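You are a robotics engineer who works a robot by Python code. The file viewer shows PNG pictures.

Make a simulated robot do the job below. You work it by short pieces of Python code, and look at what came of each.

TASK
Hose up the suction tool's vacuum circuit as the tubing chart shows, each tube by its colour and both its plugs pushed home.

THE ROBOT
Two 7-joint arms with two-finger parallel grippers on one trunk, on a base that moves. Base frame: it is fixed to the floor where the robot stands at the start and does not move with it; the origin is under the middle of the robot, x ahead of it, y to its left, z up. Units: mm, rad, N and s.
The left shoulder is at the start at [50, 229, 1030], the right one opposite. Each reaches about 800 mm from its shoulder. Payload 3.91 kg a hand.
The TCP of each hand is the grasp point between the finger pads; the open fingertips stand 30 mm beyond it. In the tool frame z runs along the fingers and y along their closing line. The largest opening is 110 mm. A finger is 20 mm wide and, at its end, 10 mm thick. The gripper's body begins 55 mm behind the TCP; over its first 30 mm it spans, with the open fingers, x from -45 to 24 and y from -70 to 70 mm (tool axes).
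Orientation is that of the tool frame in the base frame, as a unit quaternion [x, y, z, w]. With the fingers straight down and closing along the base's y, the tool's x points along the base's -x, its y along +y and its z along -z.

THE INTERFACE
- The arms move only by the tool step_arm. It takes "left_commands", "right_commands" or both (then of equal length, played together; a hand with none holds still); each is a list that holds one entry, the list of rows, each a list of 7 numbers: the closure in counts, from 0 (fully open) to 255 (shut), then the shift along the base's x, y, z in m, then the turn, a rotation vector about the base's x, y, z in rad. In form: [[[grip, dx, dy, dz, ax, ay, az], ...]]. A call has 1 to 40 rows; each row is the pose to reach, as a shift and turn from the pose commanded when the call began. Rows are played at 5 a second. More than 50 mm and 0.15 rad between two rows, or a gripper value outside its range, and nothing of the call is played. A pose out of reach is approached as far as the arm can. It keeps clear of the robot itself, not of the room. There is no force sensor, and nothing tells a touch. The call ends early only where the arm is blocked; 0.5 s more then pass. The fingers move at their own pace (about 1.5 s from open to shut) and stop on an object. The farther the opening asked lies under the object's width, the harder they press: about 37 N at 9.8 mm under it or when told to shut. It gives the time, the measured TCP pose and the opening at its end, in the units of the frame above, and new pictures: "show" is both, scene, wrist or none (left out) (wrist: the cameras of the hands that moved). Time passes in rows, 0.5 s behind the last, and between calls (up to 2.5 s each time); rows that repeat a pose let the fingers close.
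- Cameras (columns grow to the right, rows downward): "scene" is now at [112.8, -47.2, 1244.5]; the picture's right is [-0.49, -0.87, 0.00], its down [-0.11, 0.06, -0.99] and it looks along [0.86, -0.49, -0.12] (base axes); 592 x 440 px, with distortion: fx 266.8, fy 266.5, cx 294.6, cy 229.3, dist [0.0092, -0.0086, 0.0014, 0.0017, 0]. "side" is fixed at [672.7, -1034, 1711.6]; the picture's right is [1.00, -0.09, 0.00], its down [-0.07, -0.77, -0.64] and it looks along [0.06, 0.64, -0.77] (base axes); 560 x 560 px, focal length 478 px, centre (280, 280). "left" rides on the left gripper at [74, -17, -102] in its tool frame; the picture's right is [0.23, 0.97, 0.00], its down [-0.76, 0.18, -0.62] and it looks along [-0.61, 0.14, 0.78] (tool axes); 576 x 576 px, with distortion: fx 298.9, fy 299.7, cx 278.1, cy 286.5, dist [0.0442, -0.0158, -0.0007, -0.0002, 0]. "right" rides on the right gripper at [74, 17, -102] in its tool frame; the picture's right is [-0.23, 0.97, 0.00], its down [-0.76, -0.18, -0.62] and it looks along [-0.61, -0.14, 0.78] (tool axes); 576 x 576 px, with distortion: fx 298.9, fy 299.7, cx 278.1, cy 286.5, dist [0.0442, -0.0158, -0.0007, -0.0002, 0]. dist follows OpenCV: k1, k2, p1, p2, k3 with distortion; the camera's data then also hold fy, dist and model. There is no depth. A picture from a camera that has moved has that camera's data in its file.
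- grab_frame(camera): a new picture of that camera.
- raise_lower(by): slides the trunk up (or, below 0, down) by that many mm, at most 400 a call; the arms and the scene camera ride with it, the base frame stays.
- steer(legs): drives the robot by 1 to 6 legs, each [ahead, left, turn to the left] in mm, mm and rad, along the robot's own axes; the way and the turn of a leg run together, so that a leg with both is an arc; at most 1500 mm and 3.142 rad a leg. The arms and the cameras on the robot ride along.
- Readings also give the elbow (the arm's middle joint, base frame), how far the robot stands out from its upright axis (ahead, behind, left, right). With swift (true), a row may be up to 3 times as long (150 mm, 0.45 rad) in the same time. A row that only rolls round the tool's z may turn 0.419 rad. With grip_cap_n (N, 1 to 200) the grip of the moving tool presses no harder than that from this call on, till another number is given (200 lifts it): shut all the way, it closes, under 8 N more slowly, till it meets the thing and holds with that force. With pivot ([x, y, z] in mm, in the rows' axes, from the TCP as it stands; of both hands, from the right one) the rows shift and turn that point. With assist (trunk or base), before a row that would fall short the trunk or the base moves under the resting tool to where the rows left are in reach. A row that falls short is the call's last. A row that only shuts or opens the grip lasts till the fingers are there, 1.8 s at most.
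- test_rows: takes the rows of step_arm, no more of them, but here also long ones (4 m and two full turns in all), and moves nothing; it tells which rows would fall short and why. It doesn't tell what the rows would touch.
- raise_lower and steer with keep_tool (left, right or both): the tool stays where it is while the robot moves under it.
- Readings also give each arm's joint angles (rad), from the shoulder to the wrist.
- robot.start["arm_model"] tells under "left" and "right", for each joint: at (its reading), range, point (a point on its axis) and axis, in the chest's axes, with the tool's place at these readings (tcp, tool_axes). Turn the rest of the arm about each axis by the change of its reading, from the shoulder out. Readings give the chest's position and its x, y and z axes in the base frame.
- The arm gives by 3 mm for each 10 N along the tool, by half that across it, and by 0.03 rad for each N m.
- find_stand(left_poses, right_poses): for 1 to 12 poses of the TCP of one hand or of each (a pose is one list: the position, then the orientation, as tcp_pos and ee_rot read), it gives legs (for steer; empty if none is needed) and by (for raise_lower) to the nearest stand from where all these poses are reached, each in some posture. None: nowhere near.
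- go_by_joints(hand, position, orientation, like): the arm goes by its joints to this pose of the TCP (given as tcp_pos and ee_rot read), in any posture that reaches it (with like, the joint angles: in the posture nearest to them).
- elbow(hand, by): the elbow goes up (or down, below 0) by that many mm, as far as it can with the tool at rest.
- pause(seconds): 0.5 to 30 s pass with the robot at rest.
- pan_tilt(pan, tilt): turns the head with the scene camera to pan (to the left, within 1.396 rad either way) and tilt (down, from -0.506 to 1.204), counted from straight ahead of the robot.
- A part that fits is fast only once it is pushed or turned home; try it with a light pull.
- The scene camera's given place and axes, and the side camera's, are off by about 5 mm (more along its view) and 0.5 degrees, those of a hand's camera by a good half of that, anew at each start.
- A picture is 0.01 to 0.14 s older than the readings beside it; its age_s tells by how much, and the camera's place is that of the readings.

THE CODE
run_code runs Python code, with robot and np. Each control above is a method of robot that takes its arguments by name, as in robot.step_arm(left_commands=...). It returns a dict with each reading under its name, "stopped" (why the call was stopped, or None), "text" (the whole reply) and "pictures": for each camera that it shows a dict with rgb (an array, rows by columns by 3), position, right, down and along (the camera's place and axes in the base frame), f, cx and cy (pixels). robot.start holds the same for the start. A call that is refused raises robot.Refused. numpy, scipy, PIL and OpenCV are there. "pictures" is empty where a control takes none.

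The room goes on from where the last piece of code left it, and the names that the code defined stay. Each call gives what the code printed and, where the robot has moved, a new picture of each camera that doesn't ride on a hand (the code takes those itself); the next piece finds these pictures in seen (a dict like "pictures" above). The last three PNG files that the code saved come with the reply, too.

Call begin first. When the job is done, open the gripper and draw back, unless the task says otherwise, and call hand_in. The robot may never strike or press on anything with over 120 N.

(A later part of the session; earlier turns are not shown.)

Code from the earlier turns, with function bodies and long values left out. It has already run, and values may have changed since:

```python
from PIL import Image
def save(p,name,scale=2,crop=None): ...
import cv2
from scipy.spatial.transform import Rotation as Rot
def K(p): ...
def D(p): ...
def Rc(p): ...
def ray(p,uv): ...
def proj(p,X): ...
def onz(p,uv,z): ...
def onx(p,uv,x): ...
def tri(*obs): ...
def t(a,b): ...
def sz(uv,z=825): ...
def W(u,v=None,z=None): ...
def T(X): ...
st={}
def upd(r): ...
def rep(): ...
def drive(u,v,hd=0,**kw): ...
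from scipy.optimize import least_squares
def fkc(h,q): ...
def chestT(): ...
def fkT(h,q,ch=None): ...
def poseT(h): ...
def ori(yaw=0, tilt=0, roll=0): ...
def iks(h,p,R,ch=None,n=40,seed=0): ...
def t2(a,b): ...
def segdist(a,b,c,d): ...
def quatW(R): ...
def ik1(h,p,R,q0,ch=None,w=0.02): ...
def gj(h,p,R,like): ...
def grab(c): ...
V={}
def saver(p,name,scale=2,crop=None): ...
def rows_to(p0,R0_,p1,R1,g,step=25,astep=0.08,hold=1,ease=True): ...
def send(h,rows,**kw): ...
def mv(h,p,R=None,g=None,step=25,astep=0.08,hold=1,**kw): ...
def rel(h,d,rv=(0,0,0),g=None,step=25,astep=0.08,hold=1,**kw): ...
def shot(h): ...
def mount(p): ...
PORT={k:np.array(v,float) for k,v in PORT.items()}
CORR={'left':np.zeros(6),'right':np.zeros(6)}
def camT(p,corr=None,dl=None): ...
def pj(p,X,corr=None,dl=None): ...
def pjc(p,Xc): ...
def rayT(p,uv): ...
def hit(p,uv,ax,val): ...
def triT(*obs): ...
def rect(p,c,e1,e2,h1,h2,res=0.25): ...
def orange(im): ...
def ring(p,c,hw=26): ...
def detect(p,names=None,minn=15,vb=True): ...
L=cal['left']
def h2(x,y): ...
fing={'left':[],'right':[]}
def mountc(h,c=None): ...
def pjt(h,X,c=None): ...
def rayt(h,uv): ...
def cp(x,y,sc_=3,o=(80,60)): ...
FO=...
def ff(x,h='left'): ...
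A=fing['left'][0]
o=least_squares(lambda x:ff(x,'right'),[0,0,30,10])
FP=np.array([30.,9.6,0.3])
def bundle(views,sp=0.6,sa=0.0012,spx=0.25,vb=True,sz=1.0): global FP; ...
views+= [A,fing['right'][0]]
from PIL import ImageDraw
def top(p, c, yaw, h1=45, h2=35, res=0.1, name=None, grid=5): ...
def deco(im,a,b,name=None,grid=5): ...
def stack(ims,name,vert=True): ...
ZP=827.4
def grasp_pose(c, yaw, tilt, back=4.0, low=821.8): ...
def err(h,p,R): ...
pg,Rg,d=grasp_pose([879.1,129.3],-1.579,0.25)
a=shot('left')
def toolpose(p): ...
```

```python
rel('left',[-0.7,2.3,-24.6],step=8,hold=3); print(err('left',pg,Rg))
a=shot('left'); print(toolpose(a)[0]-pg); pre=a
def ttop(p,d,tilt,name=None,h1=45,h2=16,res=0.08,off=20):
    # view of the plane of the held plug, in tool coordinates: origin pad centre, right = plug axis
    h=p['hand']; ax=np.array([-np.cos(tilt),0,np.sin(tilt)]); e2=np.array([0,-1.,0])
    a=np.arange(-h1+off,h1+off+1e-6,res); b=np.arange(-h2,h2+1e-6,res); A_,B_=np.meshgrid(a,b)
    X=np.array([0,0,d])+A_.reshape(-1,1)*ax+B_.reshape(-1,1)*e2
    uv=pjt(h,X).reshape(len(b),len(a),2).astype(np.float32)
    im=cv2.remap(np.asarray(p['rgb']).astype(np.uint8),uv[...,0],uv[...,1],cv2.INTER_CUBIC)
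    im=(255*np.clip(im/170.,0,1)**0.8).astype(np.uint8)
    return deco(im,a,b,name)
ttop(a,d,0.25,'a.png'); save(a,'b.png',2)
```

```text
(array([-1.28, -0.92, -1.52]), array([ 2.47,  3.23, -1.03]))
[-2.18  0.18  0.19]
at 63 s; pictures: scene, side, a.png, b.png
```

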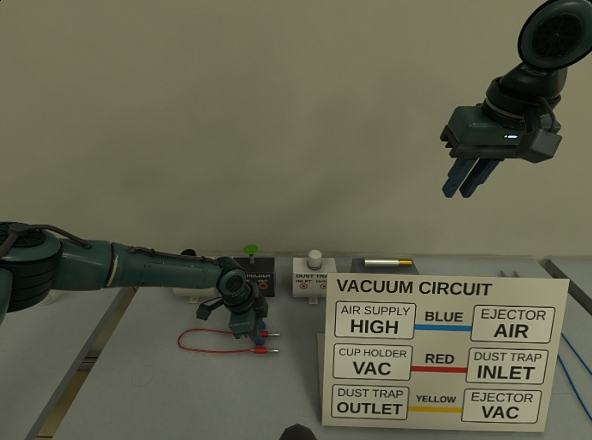

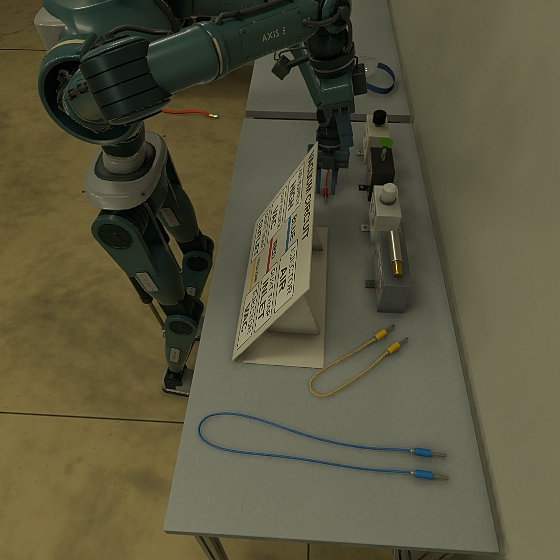

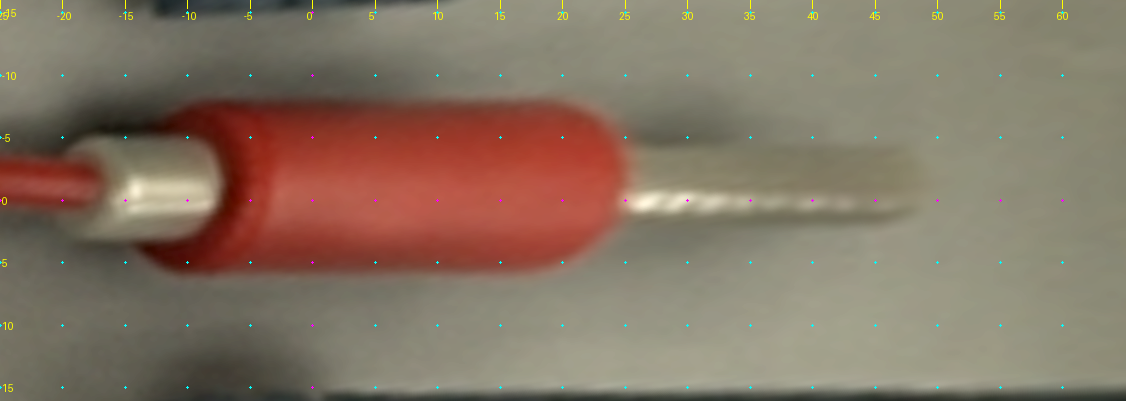

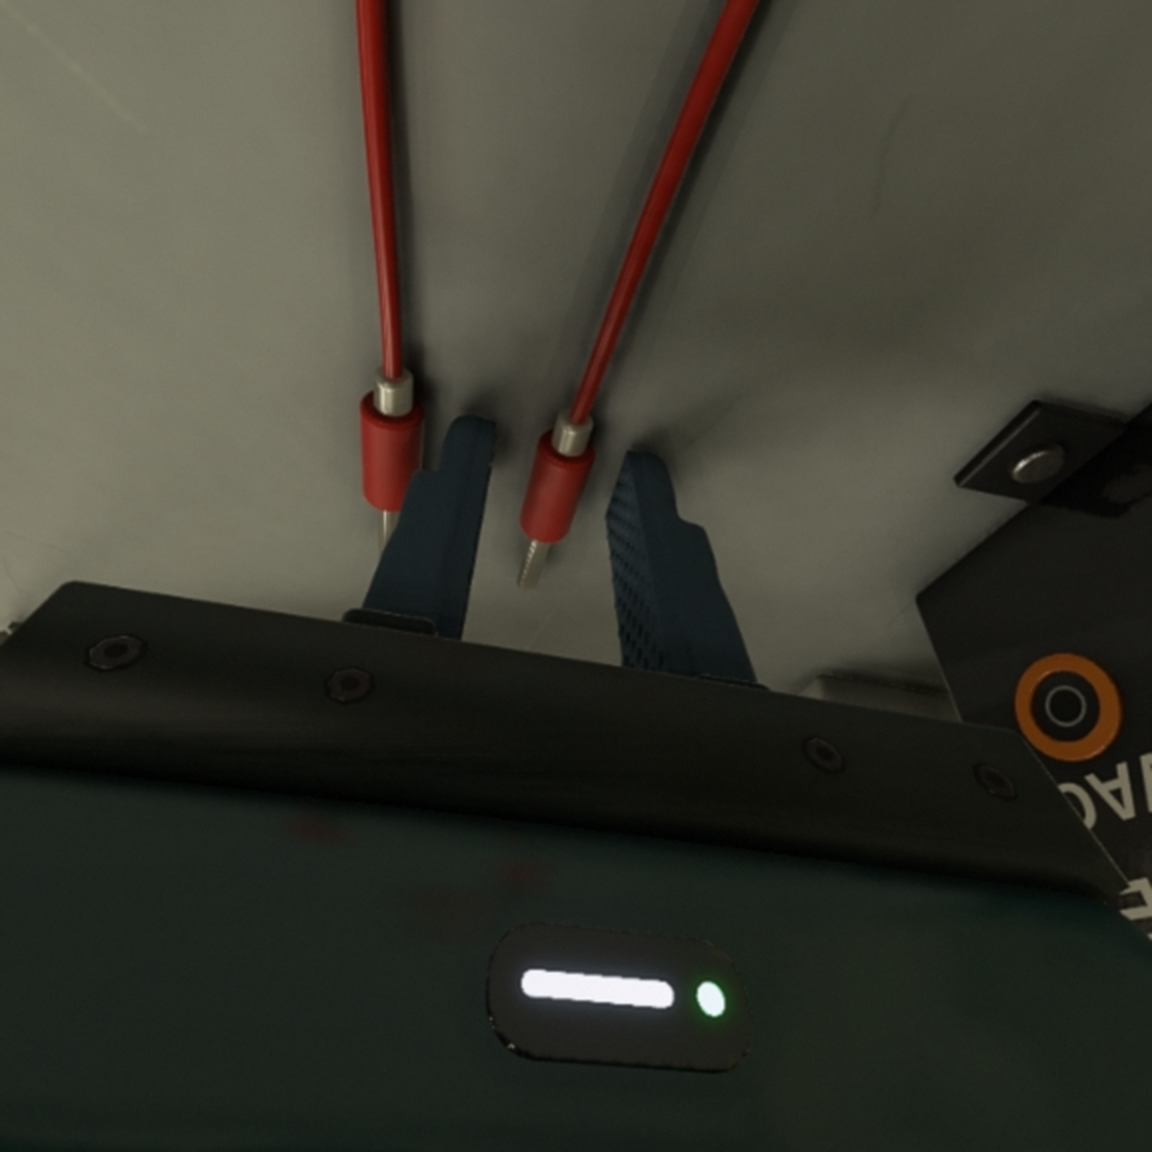

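```python
rel('left',[1.0,0,0],hold=1)
rel('left',[0,0,0],g=255,hold=3); print(st['left_finger_gap'],err('left',pg,Rg))
a=shot('left'); i1=ttop(a,d,0.25)
rel('left',[0,0,45],step=10,hold=2); print(st['left_finger_gap'])
b=shot('left'); i2=ttop(b,d,0.25); stack([i1,i2],'a.png'); save(b,'b.png',2)
```

```text
12.4 (array([ 1.09,  0.14, -0.52]), array([ 2.47,  3.23, -1.03]))
12.4
at 67 s; pictures: scene, side, a.png, b.png
```

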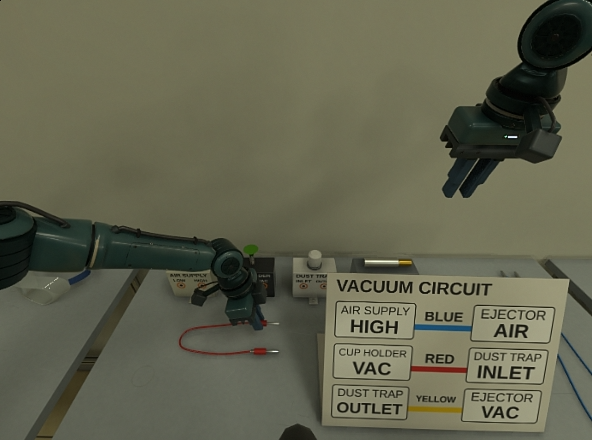

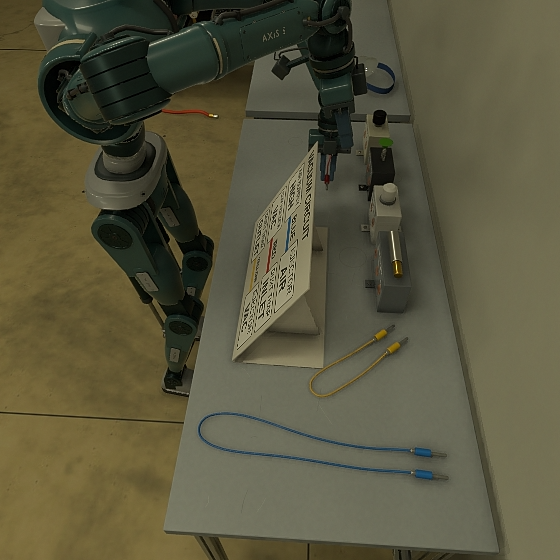

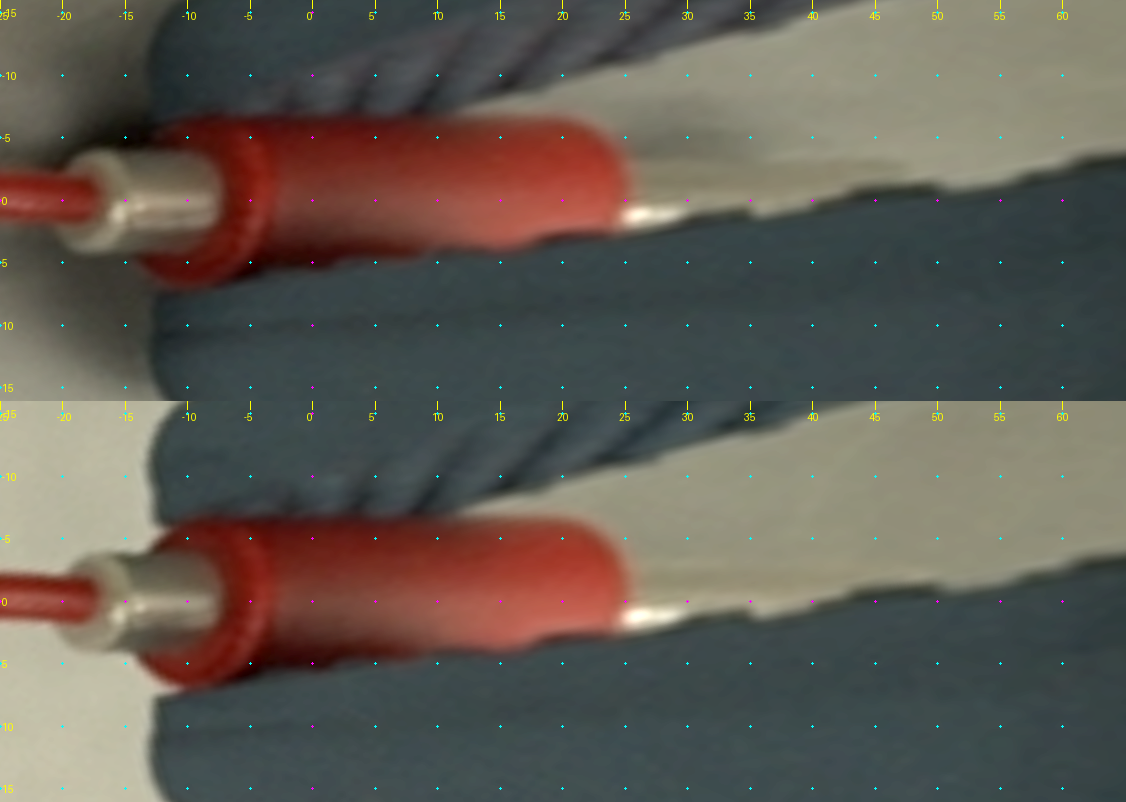

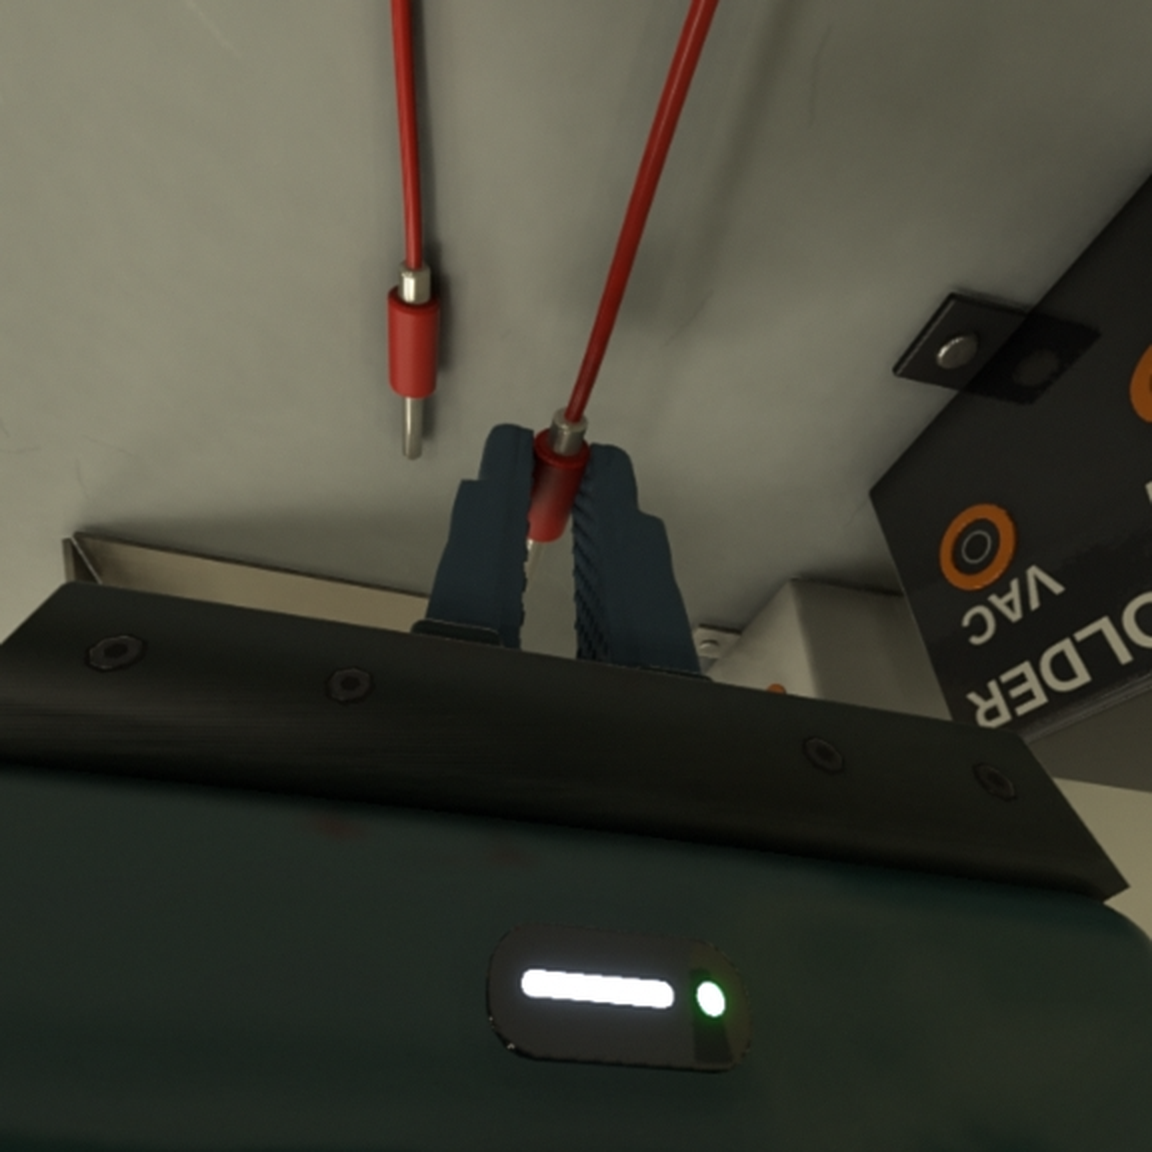

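```python
HOLD={}
def sethold(h,d,tilt,tip): 
    ax=np.array([-np.cos(tilt),0,np.sin(tilt)]); HOLD[h]=dict(d=d,tilt=tilt,ax=ax,tip=np.array([0,0,d])+tip*ax,L=tip)
sethold('left',d,0.25,46.7)
def ins_pose(h,port,gap,roll=0,yaw=0):
    R=ori(yaw,HOLD[h]['tilt'],roll); return PORT[port]-[gap,0,0]-R@HOLD[h]['tip'],R
p,R=ins_pose('left','CVAC',30)
mv('left',p+[0,0,5],R,step=12,astep=0.08,hold=2)
p,R=ins_pose('left','CVAC',12)
mv('left',p,R,step=8,hold=3); print(err('left',p,R)); rep()
a=shot('left'); detect(a,minn=8)
save(a,'a.png',2); save(a,'b.png',6,(200,220,380,360))
```

```text
(array([-1.14, -1.42,  2.21]), array([ 2.51,  0.98, -0.9 ]))
left T [928.07 134.12 898.6 ] gap 12.4 q [1.478, 0.269, -2.098, 1.344, 1.328, -0.916, 1.244] elb [ 746.12  353.59 1240.8 ]
right T [ 882.17 -198.89 1248.1 ] gap 16.8 q [2.375, 0.85, -2.145, 1.761, 1.897, -1.375, 0.773] elb [ 605.79 -394.48 1426.7 ]
base [391.88  54.99] 0.005 chest [ 394.18   55.13 1278.4 ] out [563.0, 295.0, 368.0, 524.0] trunk [-498.0, 5.0] t 72.6
   LOW [994.69 355.75 870.58] 16 9.69 0.07
   HIGH [994.58 299.44 870.58] 16 9.68 0.05
   INLET [994.29  24.97 870.46] 16 9.64 0.04
at 73 s; pictures: scene, side, a.png, b.png
```

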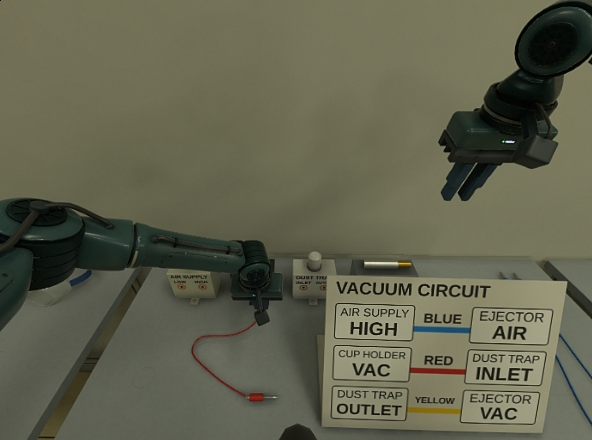

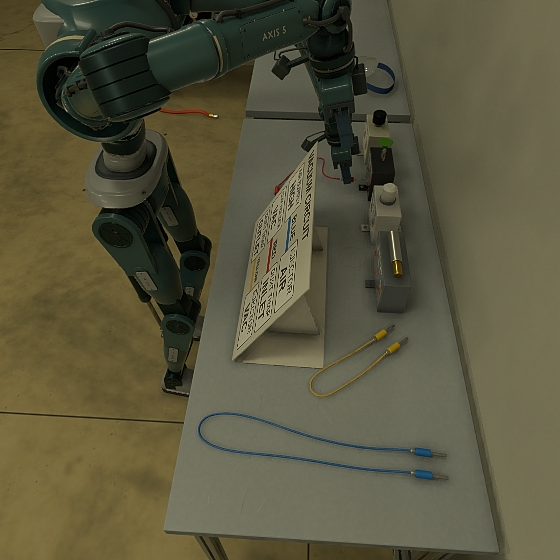

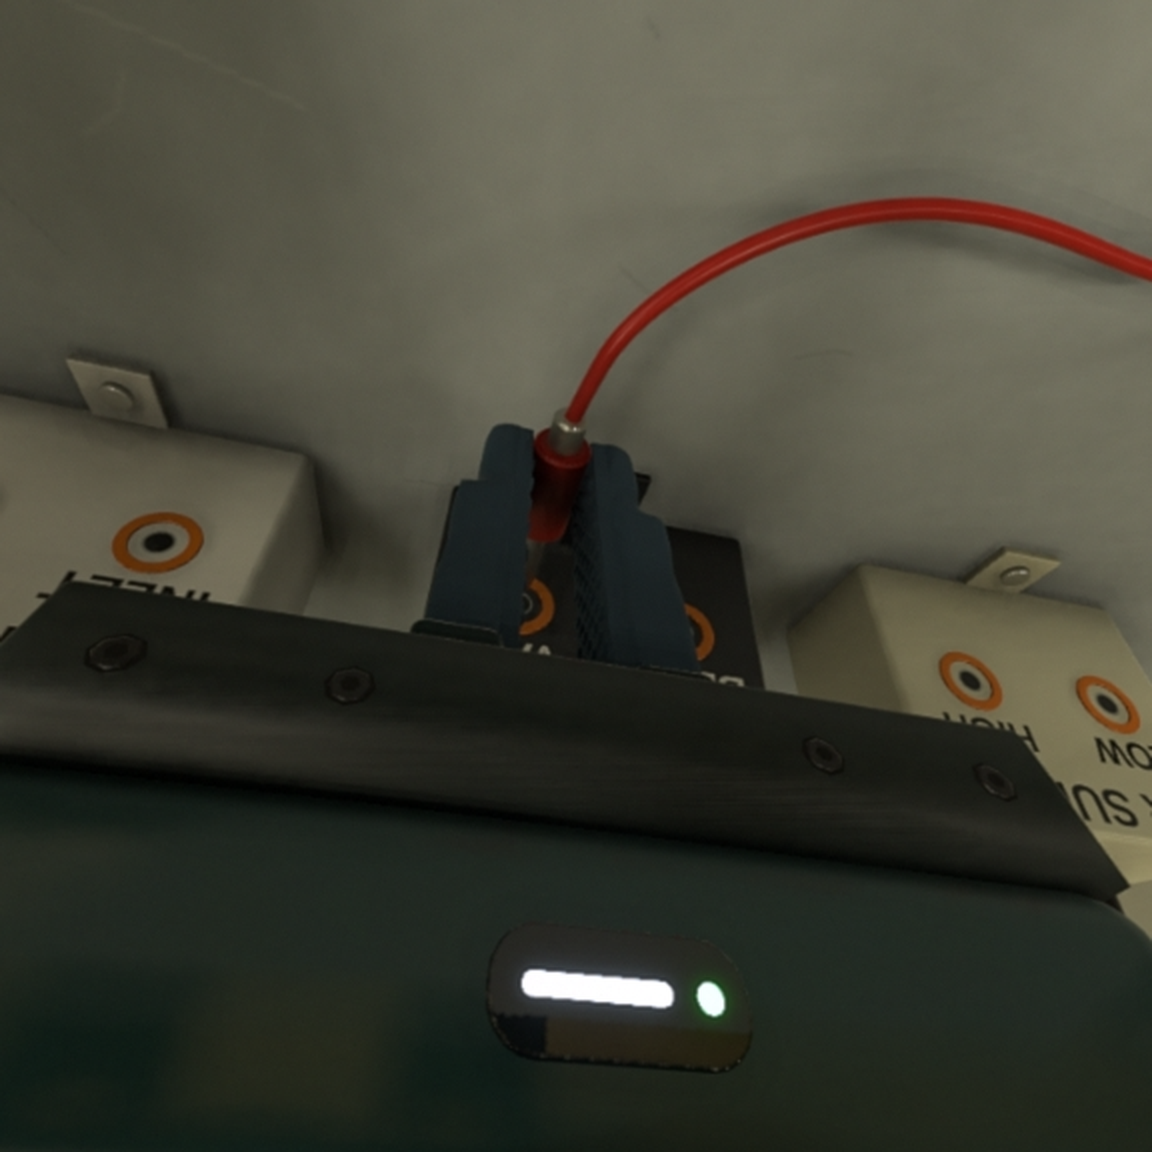

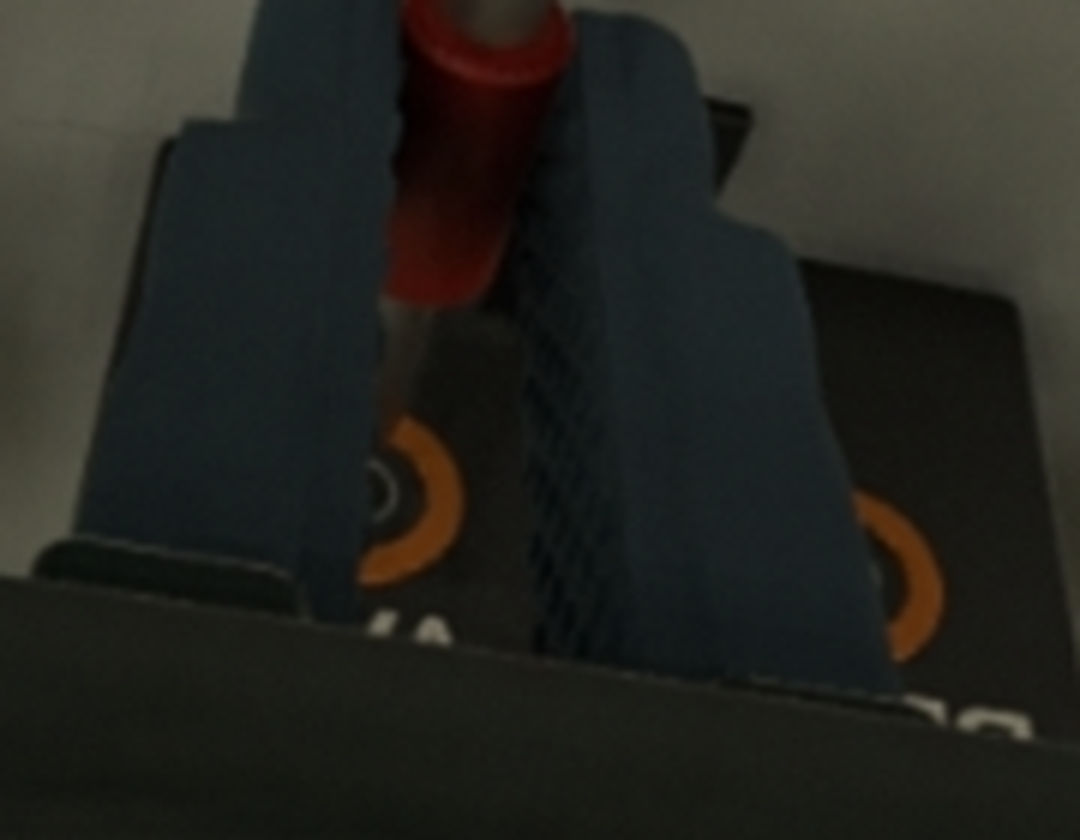

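```python
def locate(p,sp=0.7,sa=0.0012,spx=0.25,vb=False,minn=15):
    p['dl']=np.zeros(6)
    for it in range(2):
        detect(p,vb=False,minn=minn)
        if not p['obs']: print('no rings'); return
        X=np.array([PORT[k] for k in p['obs']]); U=np.array(list(p['obs'].values()))
        o=least_squares(lambda d_:np.r_[((pj(p,X,None,d_)-U)/spx).ravel(),d_/np.array([sp]*3+[sa]*3)],np.zeros(6),x_scale=[1,1,1,.001,.001,.001],loss='soft_l1',f_scale=2)
        p['dl']=o.x
    if vb: print('rings',list(p['obs']),'dl',o.x[:3],o.x[3:]*1000,'res',np.abs(o.fun[:-6]).max()*spx)
def tiperr(h,port,vb=True):
    a=shot(h); locate(a,vb=vb); t_,R=toolpose(a); e=t_+R@HOLD[h]['tip']-PORT[port]; ax=R@HOLD[h]['ax']
    t2_,R2=poseT(h); e2=t2_+R2@HOLD[h]['tip']-PORT[port]
    if vb: print('tip-port',e,'axis mrad',ax[1:]*1000,'by reading',e2)
    return e,ax,a
e,ax,a=tiperr('left','CVAC')
rel('left',[-5-e[0],-e[1],-e[2]],step=4,hold=3)
e,ax,a=tiperr('left','CVAC')
def mark(a,h,port,name,sc_=8):
    uv=pjt(h,HOLD[h]['tip'])[0]; x0,y0=int(uv[0])-55,int(uv[1])-75
    im=np.asarray(a['rgb']).astype(float); im=(255*np.clip(im/150.,0,1)**0.75).astype(np.uint8)
    I=Image.fromarray(im).crop((x0,y0,x0+110,y0+115)).resize((110*sc_,115*sc_),Image.BICUBIC); d_=ImageDraw.Draw(I)
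    def dot(q,col,r=2):
        x,y=(q[0]-x0+.5)*sc_,(q[1]-y0+.5)*sc_; d_.ellipse([x-r,y-r,x+r,y+r],fill=col)
    H=HOLD[h]; e2=np.array([0,1.,0]); e3=np.cross(H['ax'],e2)
    for th in np.arange(0,6.28,.3):
        c=np.cos(th)*e2+np.sin(th)*e3
        dot(pjt(h,H['tip']-1.0*H['ax']+3.1*c)[0],(0,255,255),1)
        dot(pjt(h,H['tip']-28.6*H['ax']+6.9*c)[0],(0,255,0),1)
        dot(pjt(h,H['tip']-56.6*H['ax']+6.9*c)[0],(0,255,0),1)
        dot(pj(a,PORT[port]+12*np.array([0,np.cos(th),np.sin(th)]))[0],(255,0,255),1)
    dot(pj(a,PORT[port])[0],(255,0,255))
    if name: I.save(name)
    return I
mark(a,'left','CVAC','a.png')
```

```text
rings ['LOW', 'HIGH', 'INLET'] dl [ 0.47  1.37 -0.2 ] [-0.03 -0.05  0.46] res 0.1505183274907722
tip-port [-12.73  -1.2    1.97] axis mrad [-1.68 -0.26] by reading [-13.16  -1.4    2.16]
rings ['HIGH', 'INLET'] dl [ 0.9  -0.4   0.37] [-0.17 -0.4  -0.39] res 0.04473572973779483
tip-port [-4.23  0.77 -1.  ] axis mrad [-1.85 -1.72] by reading [-4.51  1.61 -0.74]
at 74 s; pictures: scene, side, a.png
```

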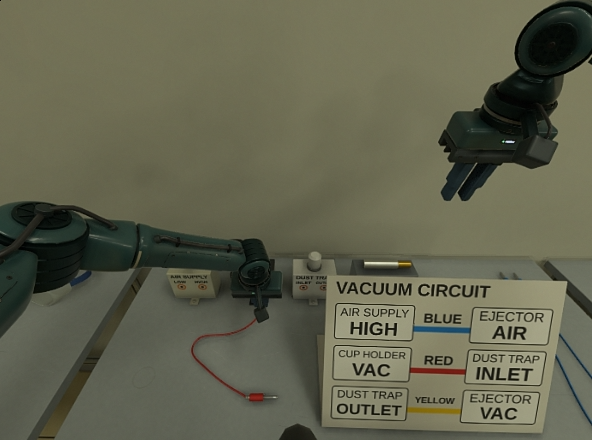

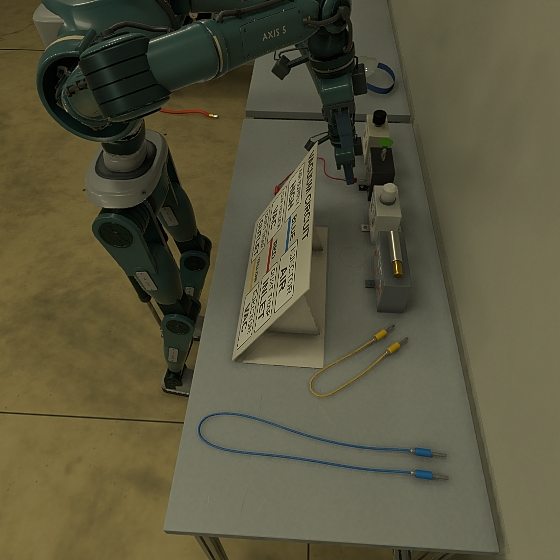

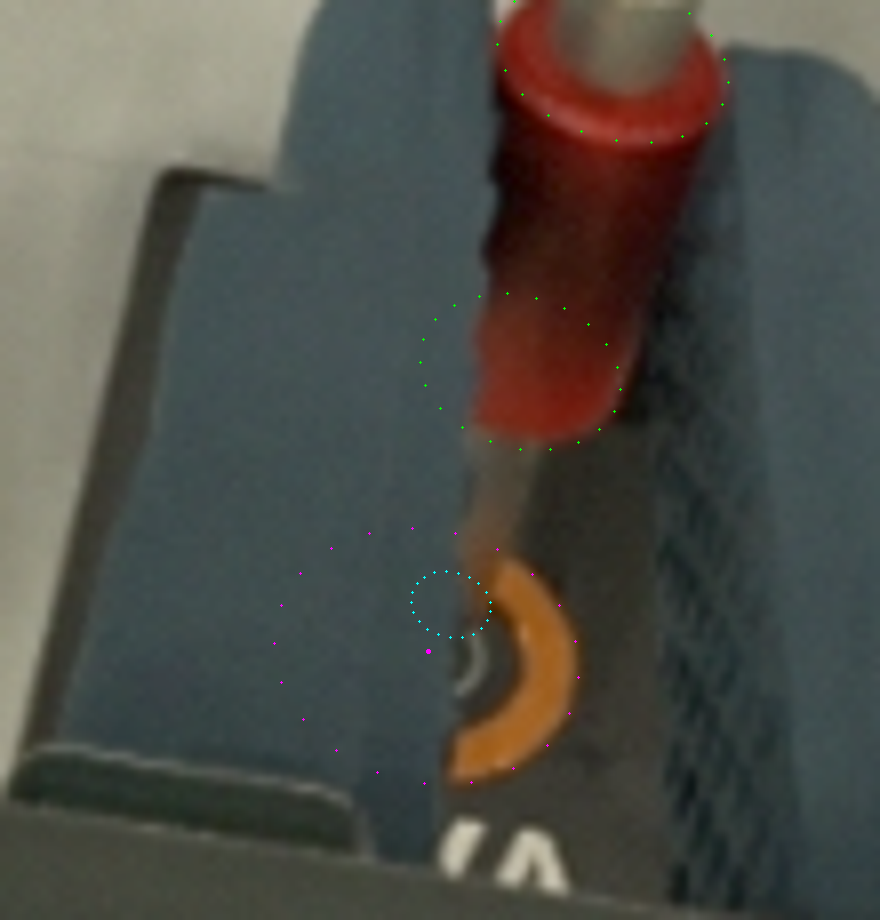

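```python
rel('left',[1.5,-0.6,0.8],hold=3)
e,ax,a=tiperr('left','CVAC')
rel('left',[8,-0.6*e[1],-0.6*e[2]],step=2,hold=3)
e,ax,a=tiperr('left','CVAC'); print(st['left_finger_gap'])
mark(a,'left','CVAC','a.png')
```

```text
rings ['HIGH', 'INLET'] dl [ 0.2   0.18 -0.24] [-1.03  0.04  0.8 ] res 0.1391977766842274
tip-port [-3.26 -0.33 -0.02] axis mrad [-2.62  0.11] by reading [-3.2   0.28 -0.14]
rings ['HIGH', 'INLET'] dl [-0.29 -0.12 -0.1 ] [-0.05  0.14 -0.03] res 0.011539134446564958
tip-port [4.44 0.27 0.01] axis mrad [-2.24 -3.22] by reading [4.39 0.05 0.26]
12.4
at 77 s; pictures: scene, side, a.png
```

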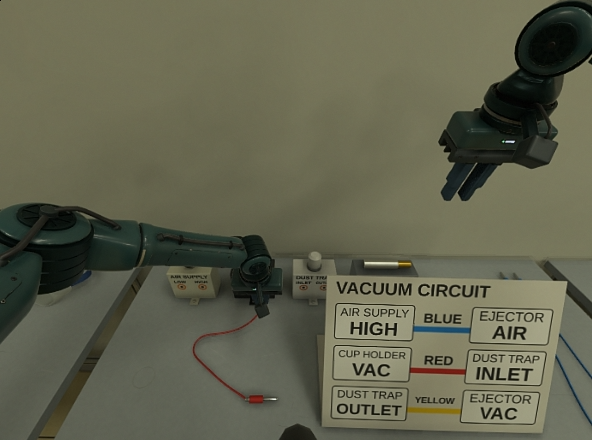

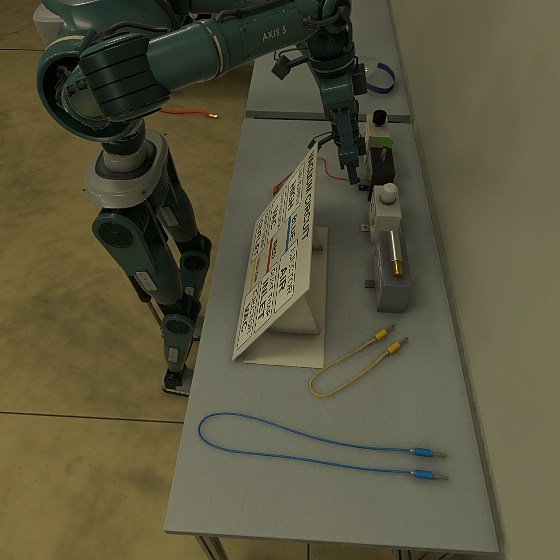

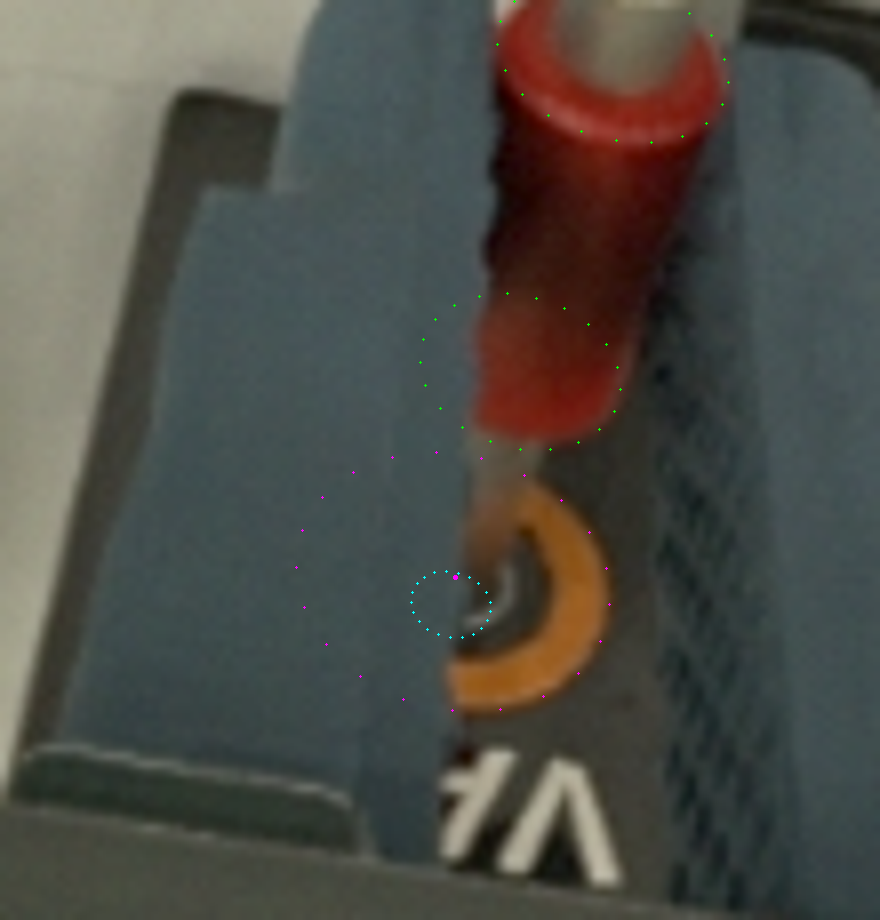

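```python
ims=[]
for k in range(3):
    rel('left',[6.5,-0.4*e[1],-0.4*e[2]],step=2.2,hold=2)
    e,ax,a=tiperr('left','CVAC'); ims.append(mark(a,'left','CVAC',None,5))
stack(ims,'a.png',False)
```

```text
rings ['HIGH', 'INLET'] dl [-0.06  0.7   0.8 ] [-0.05 -0.26  0.89] res 0.06926365545251656
tip-port [11.14  0.31 -0.22] axis mrad [ 0.84 -2.97] by reading [11.59  0.63  0.65]
rings ['HIGH', 'BLOW', 'INLET'] dl [ 0.91  0.06 -0.54] [ 1.3  -0.05 -0.21] res 0.22879729234955448
tip-port [16.83  0.2  -0.28] axis mrad [ 2.22 -4.47] by reading [15.33 -0.02 -2.05]
rings ['HIGH', 'BLOW', 'INLET'] dl [0.57 0.25 0.21] [-0.65 -0.25  0.64] res 0.13802395026101522
tip-port [19.99 -0.01 -0.35] axis mrad [ 4.6  -9.71] by reading [18.8   0.44 -0.78]
at 80 s; pictures: scene, side, a.png
```

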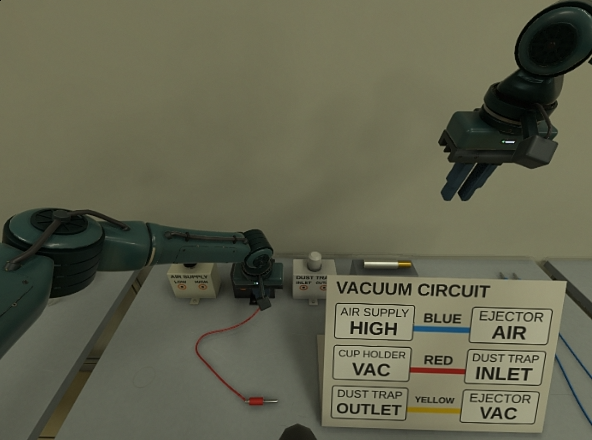

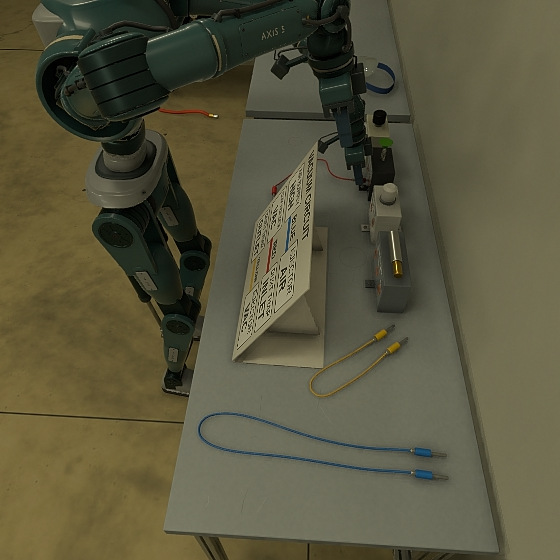

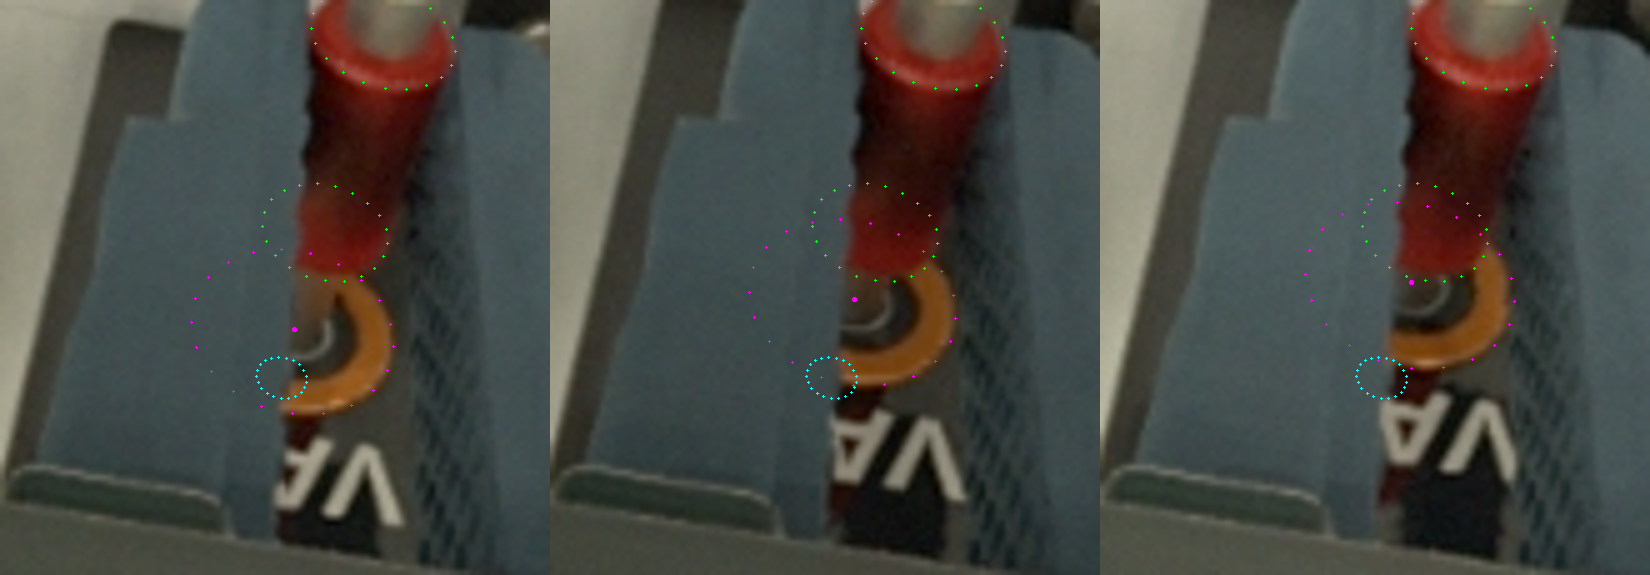

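```python
save(grab('side'),'a.png',7,(300,90,440,240))
b=shot('right'); save(b,'b.png',2)
rep()
```

```text
left T [960.3  135.59 896.2 ] gap 12.4 q [1.431, 0.213, -2.046, 1.143, 1.414, -0.932, 1.075] elb [ 747.55  333.78 1227.7 ]
right T [ 879.02 -200.77 1249.3 ] gap 16.8 q [2.375, 0.85, -2.145, 1.761, 1.897, -1.375, 0.773] elb [ 605.79 -394.48 1426.7 ]
base [391.76  55.07] 0.005 chest [ 393.37   55.82 1277.8 ] out [597.0, 295.0, 351.0, 523.0] trunk [-498.0, 5.0] t 79.8
at 80 s; pictures: a.png, b.png
```

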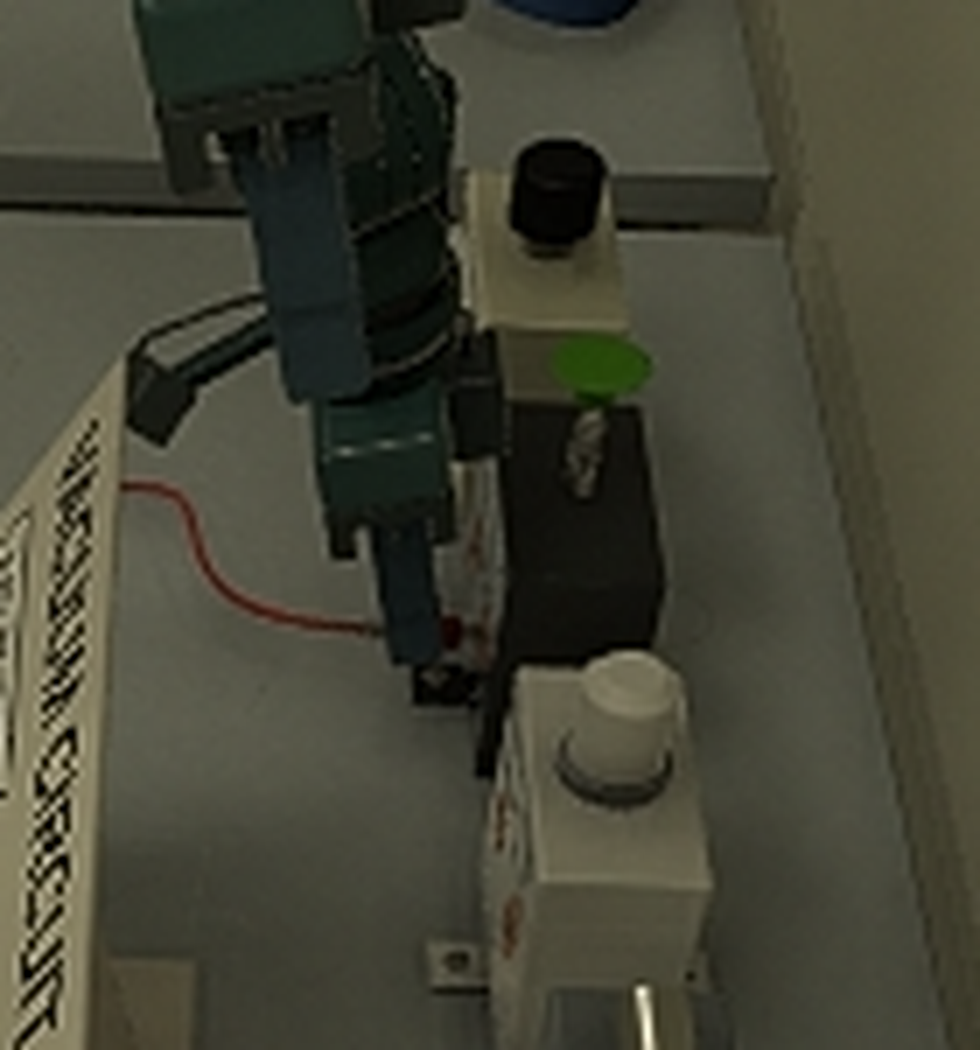

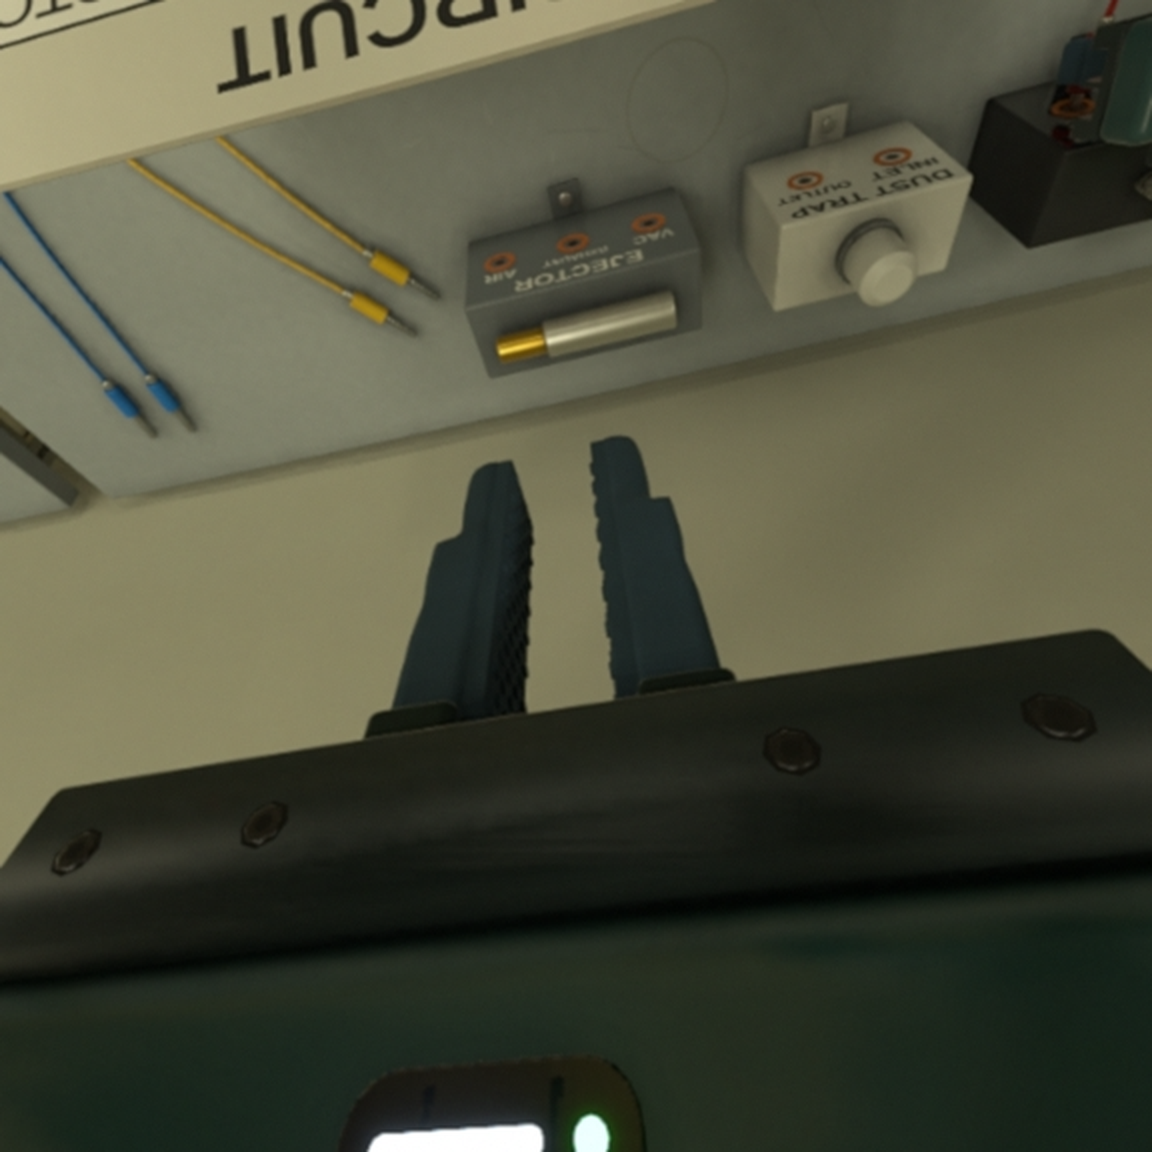

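```python
ims=[]
for k in range(3):
    rel('left',[3,0,0],step=1.5,hold=2)
    e,ax,a=tiperr('left','CVAC'); ims.append(mark(a,'left','CVAC',None,5))
stack(ims,'a.png',False)
```

```text
rings ['HIGH', 'BLOW', 'INLET'] dl [-0.19  0.93 -0.2 ] [0.31 0.14 0.75] res 0.07815411742132028
tip-port [23.3   0.02 -0.36] axis mrad [ -0.05 -10.71] by reading [22.55 -0.08 -0.97]
rings ['HIGH', 'BLOW', 'INLET'] dl [ 0.1   0.47 -0.6 ] [-0.17  0.17  0.6 ] res 0.09304098847667319
tip-port [25.6  -0.   -0.36] axis mrad [ 0.57 -9.29] by reading [26.45 -0.48 -0.67]
rings ['HIGH', 'BLOW', 'INLET'] dl [-0.09  0.13 -0.61] [ 0.33  0.22 -0.34] res 0.11009388008613996
tip-port [28.49 -0.03 -0.4 ] axis mrad [ -0.05 -10.31] by reading [29.39  0.31 -0.16]
at 83 s; pictures: scene, side, a.png
```

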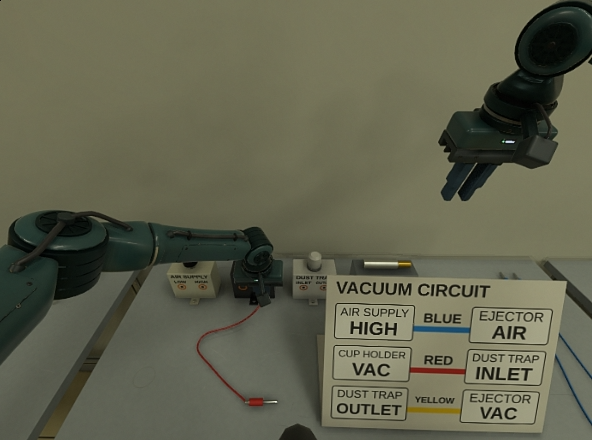

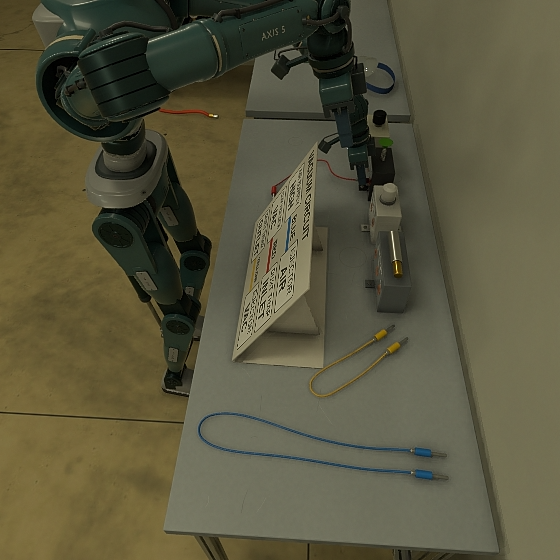

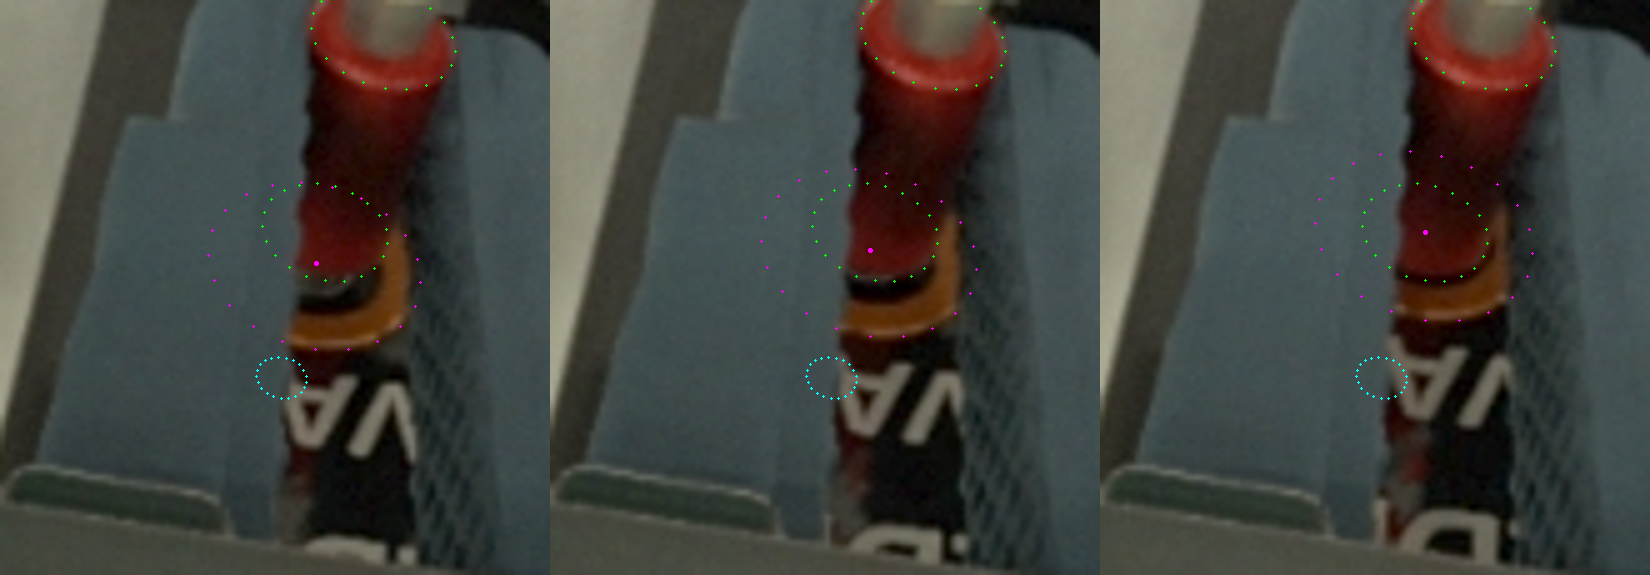

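```python
ims=[]
for k in range(3):
    e0=e.copy()
    rel('left',[2,0,0],step=1,hold=2)
    e,ax,a=tiperr('left','CVAC'); ims.append(mark(a,'left','CVAC',None,5))
    if e[0]-e0[0]<0.5: break
stack(ims,'a.png',False)
```

```text
rings ['HIGH', 'BLOW', 'INLET'] dl [0.37 0.19 0.16] [ 0.51 -0.17 -0.56] res 0.13379154812361094
tip-port [30.17 -0.03 -0.47] axis mrad [ -0.02 -13.18] by reading [29.3   0.2  -1.97]
rings ['HIGH', 'BLOW', 'INLET'] dl [0.35 0.21 0.14] [ 0.5  -0.16 -0.61] res 0.14610081038080125
tip-port [30.17 -0.04 -0.49] axis mrad [  0.28 -14.04] by reading [29.31  0.16 -1.98]
at 85 s; pictures: scene, side, a.png
```

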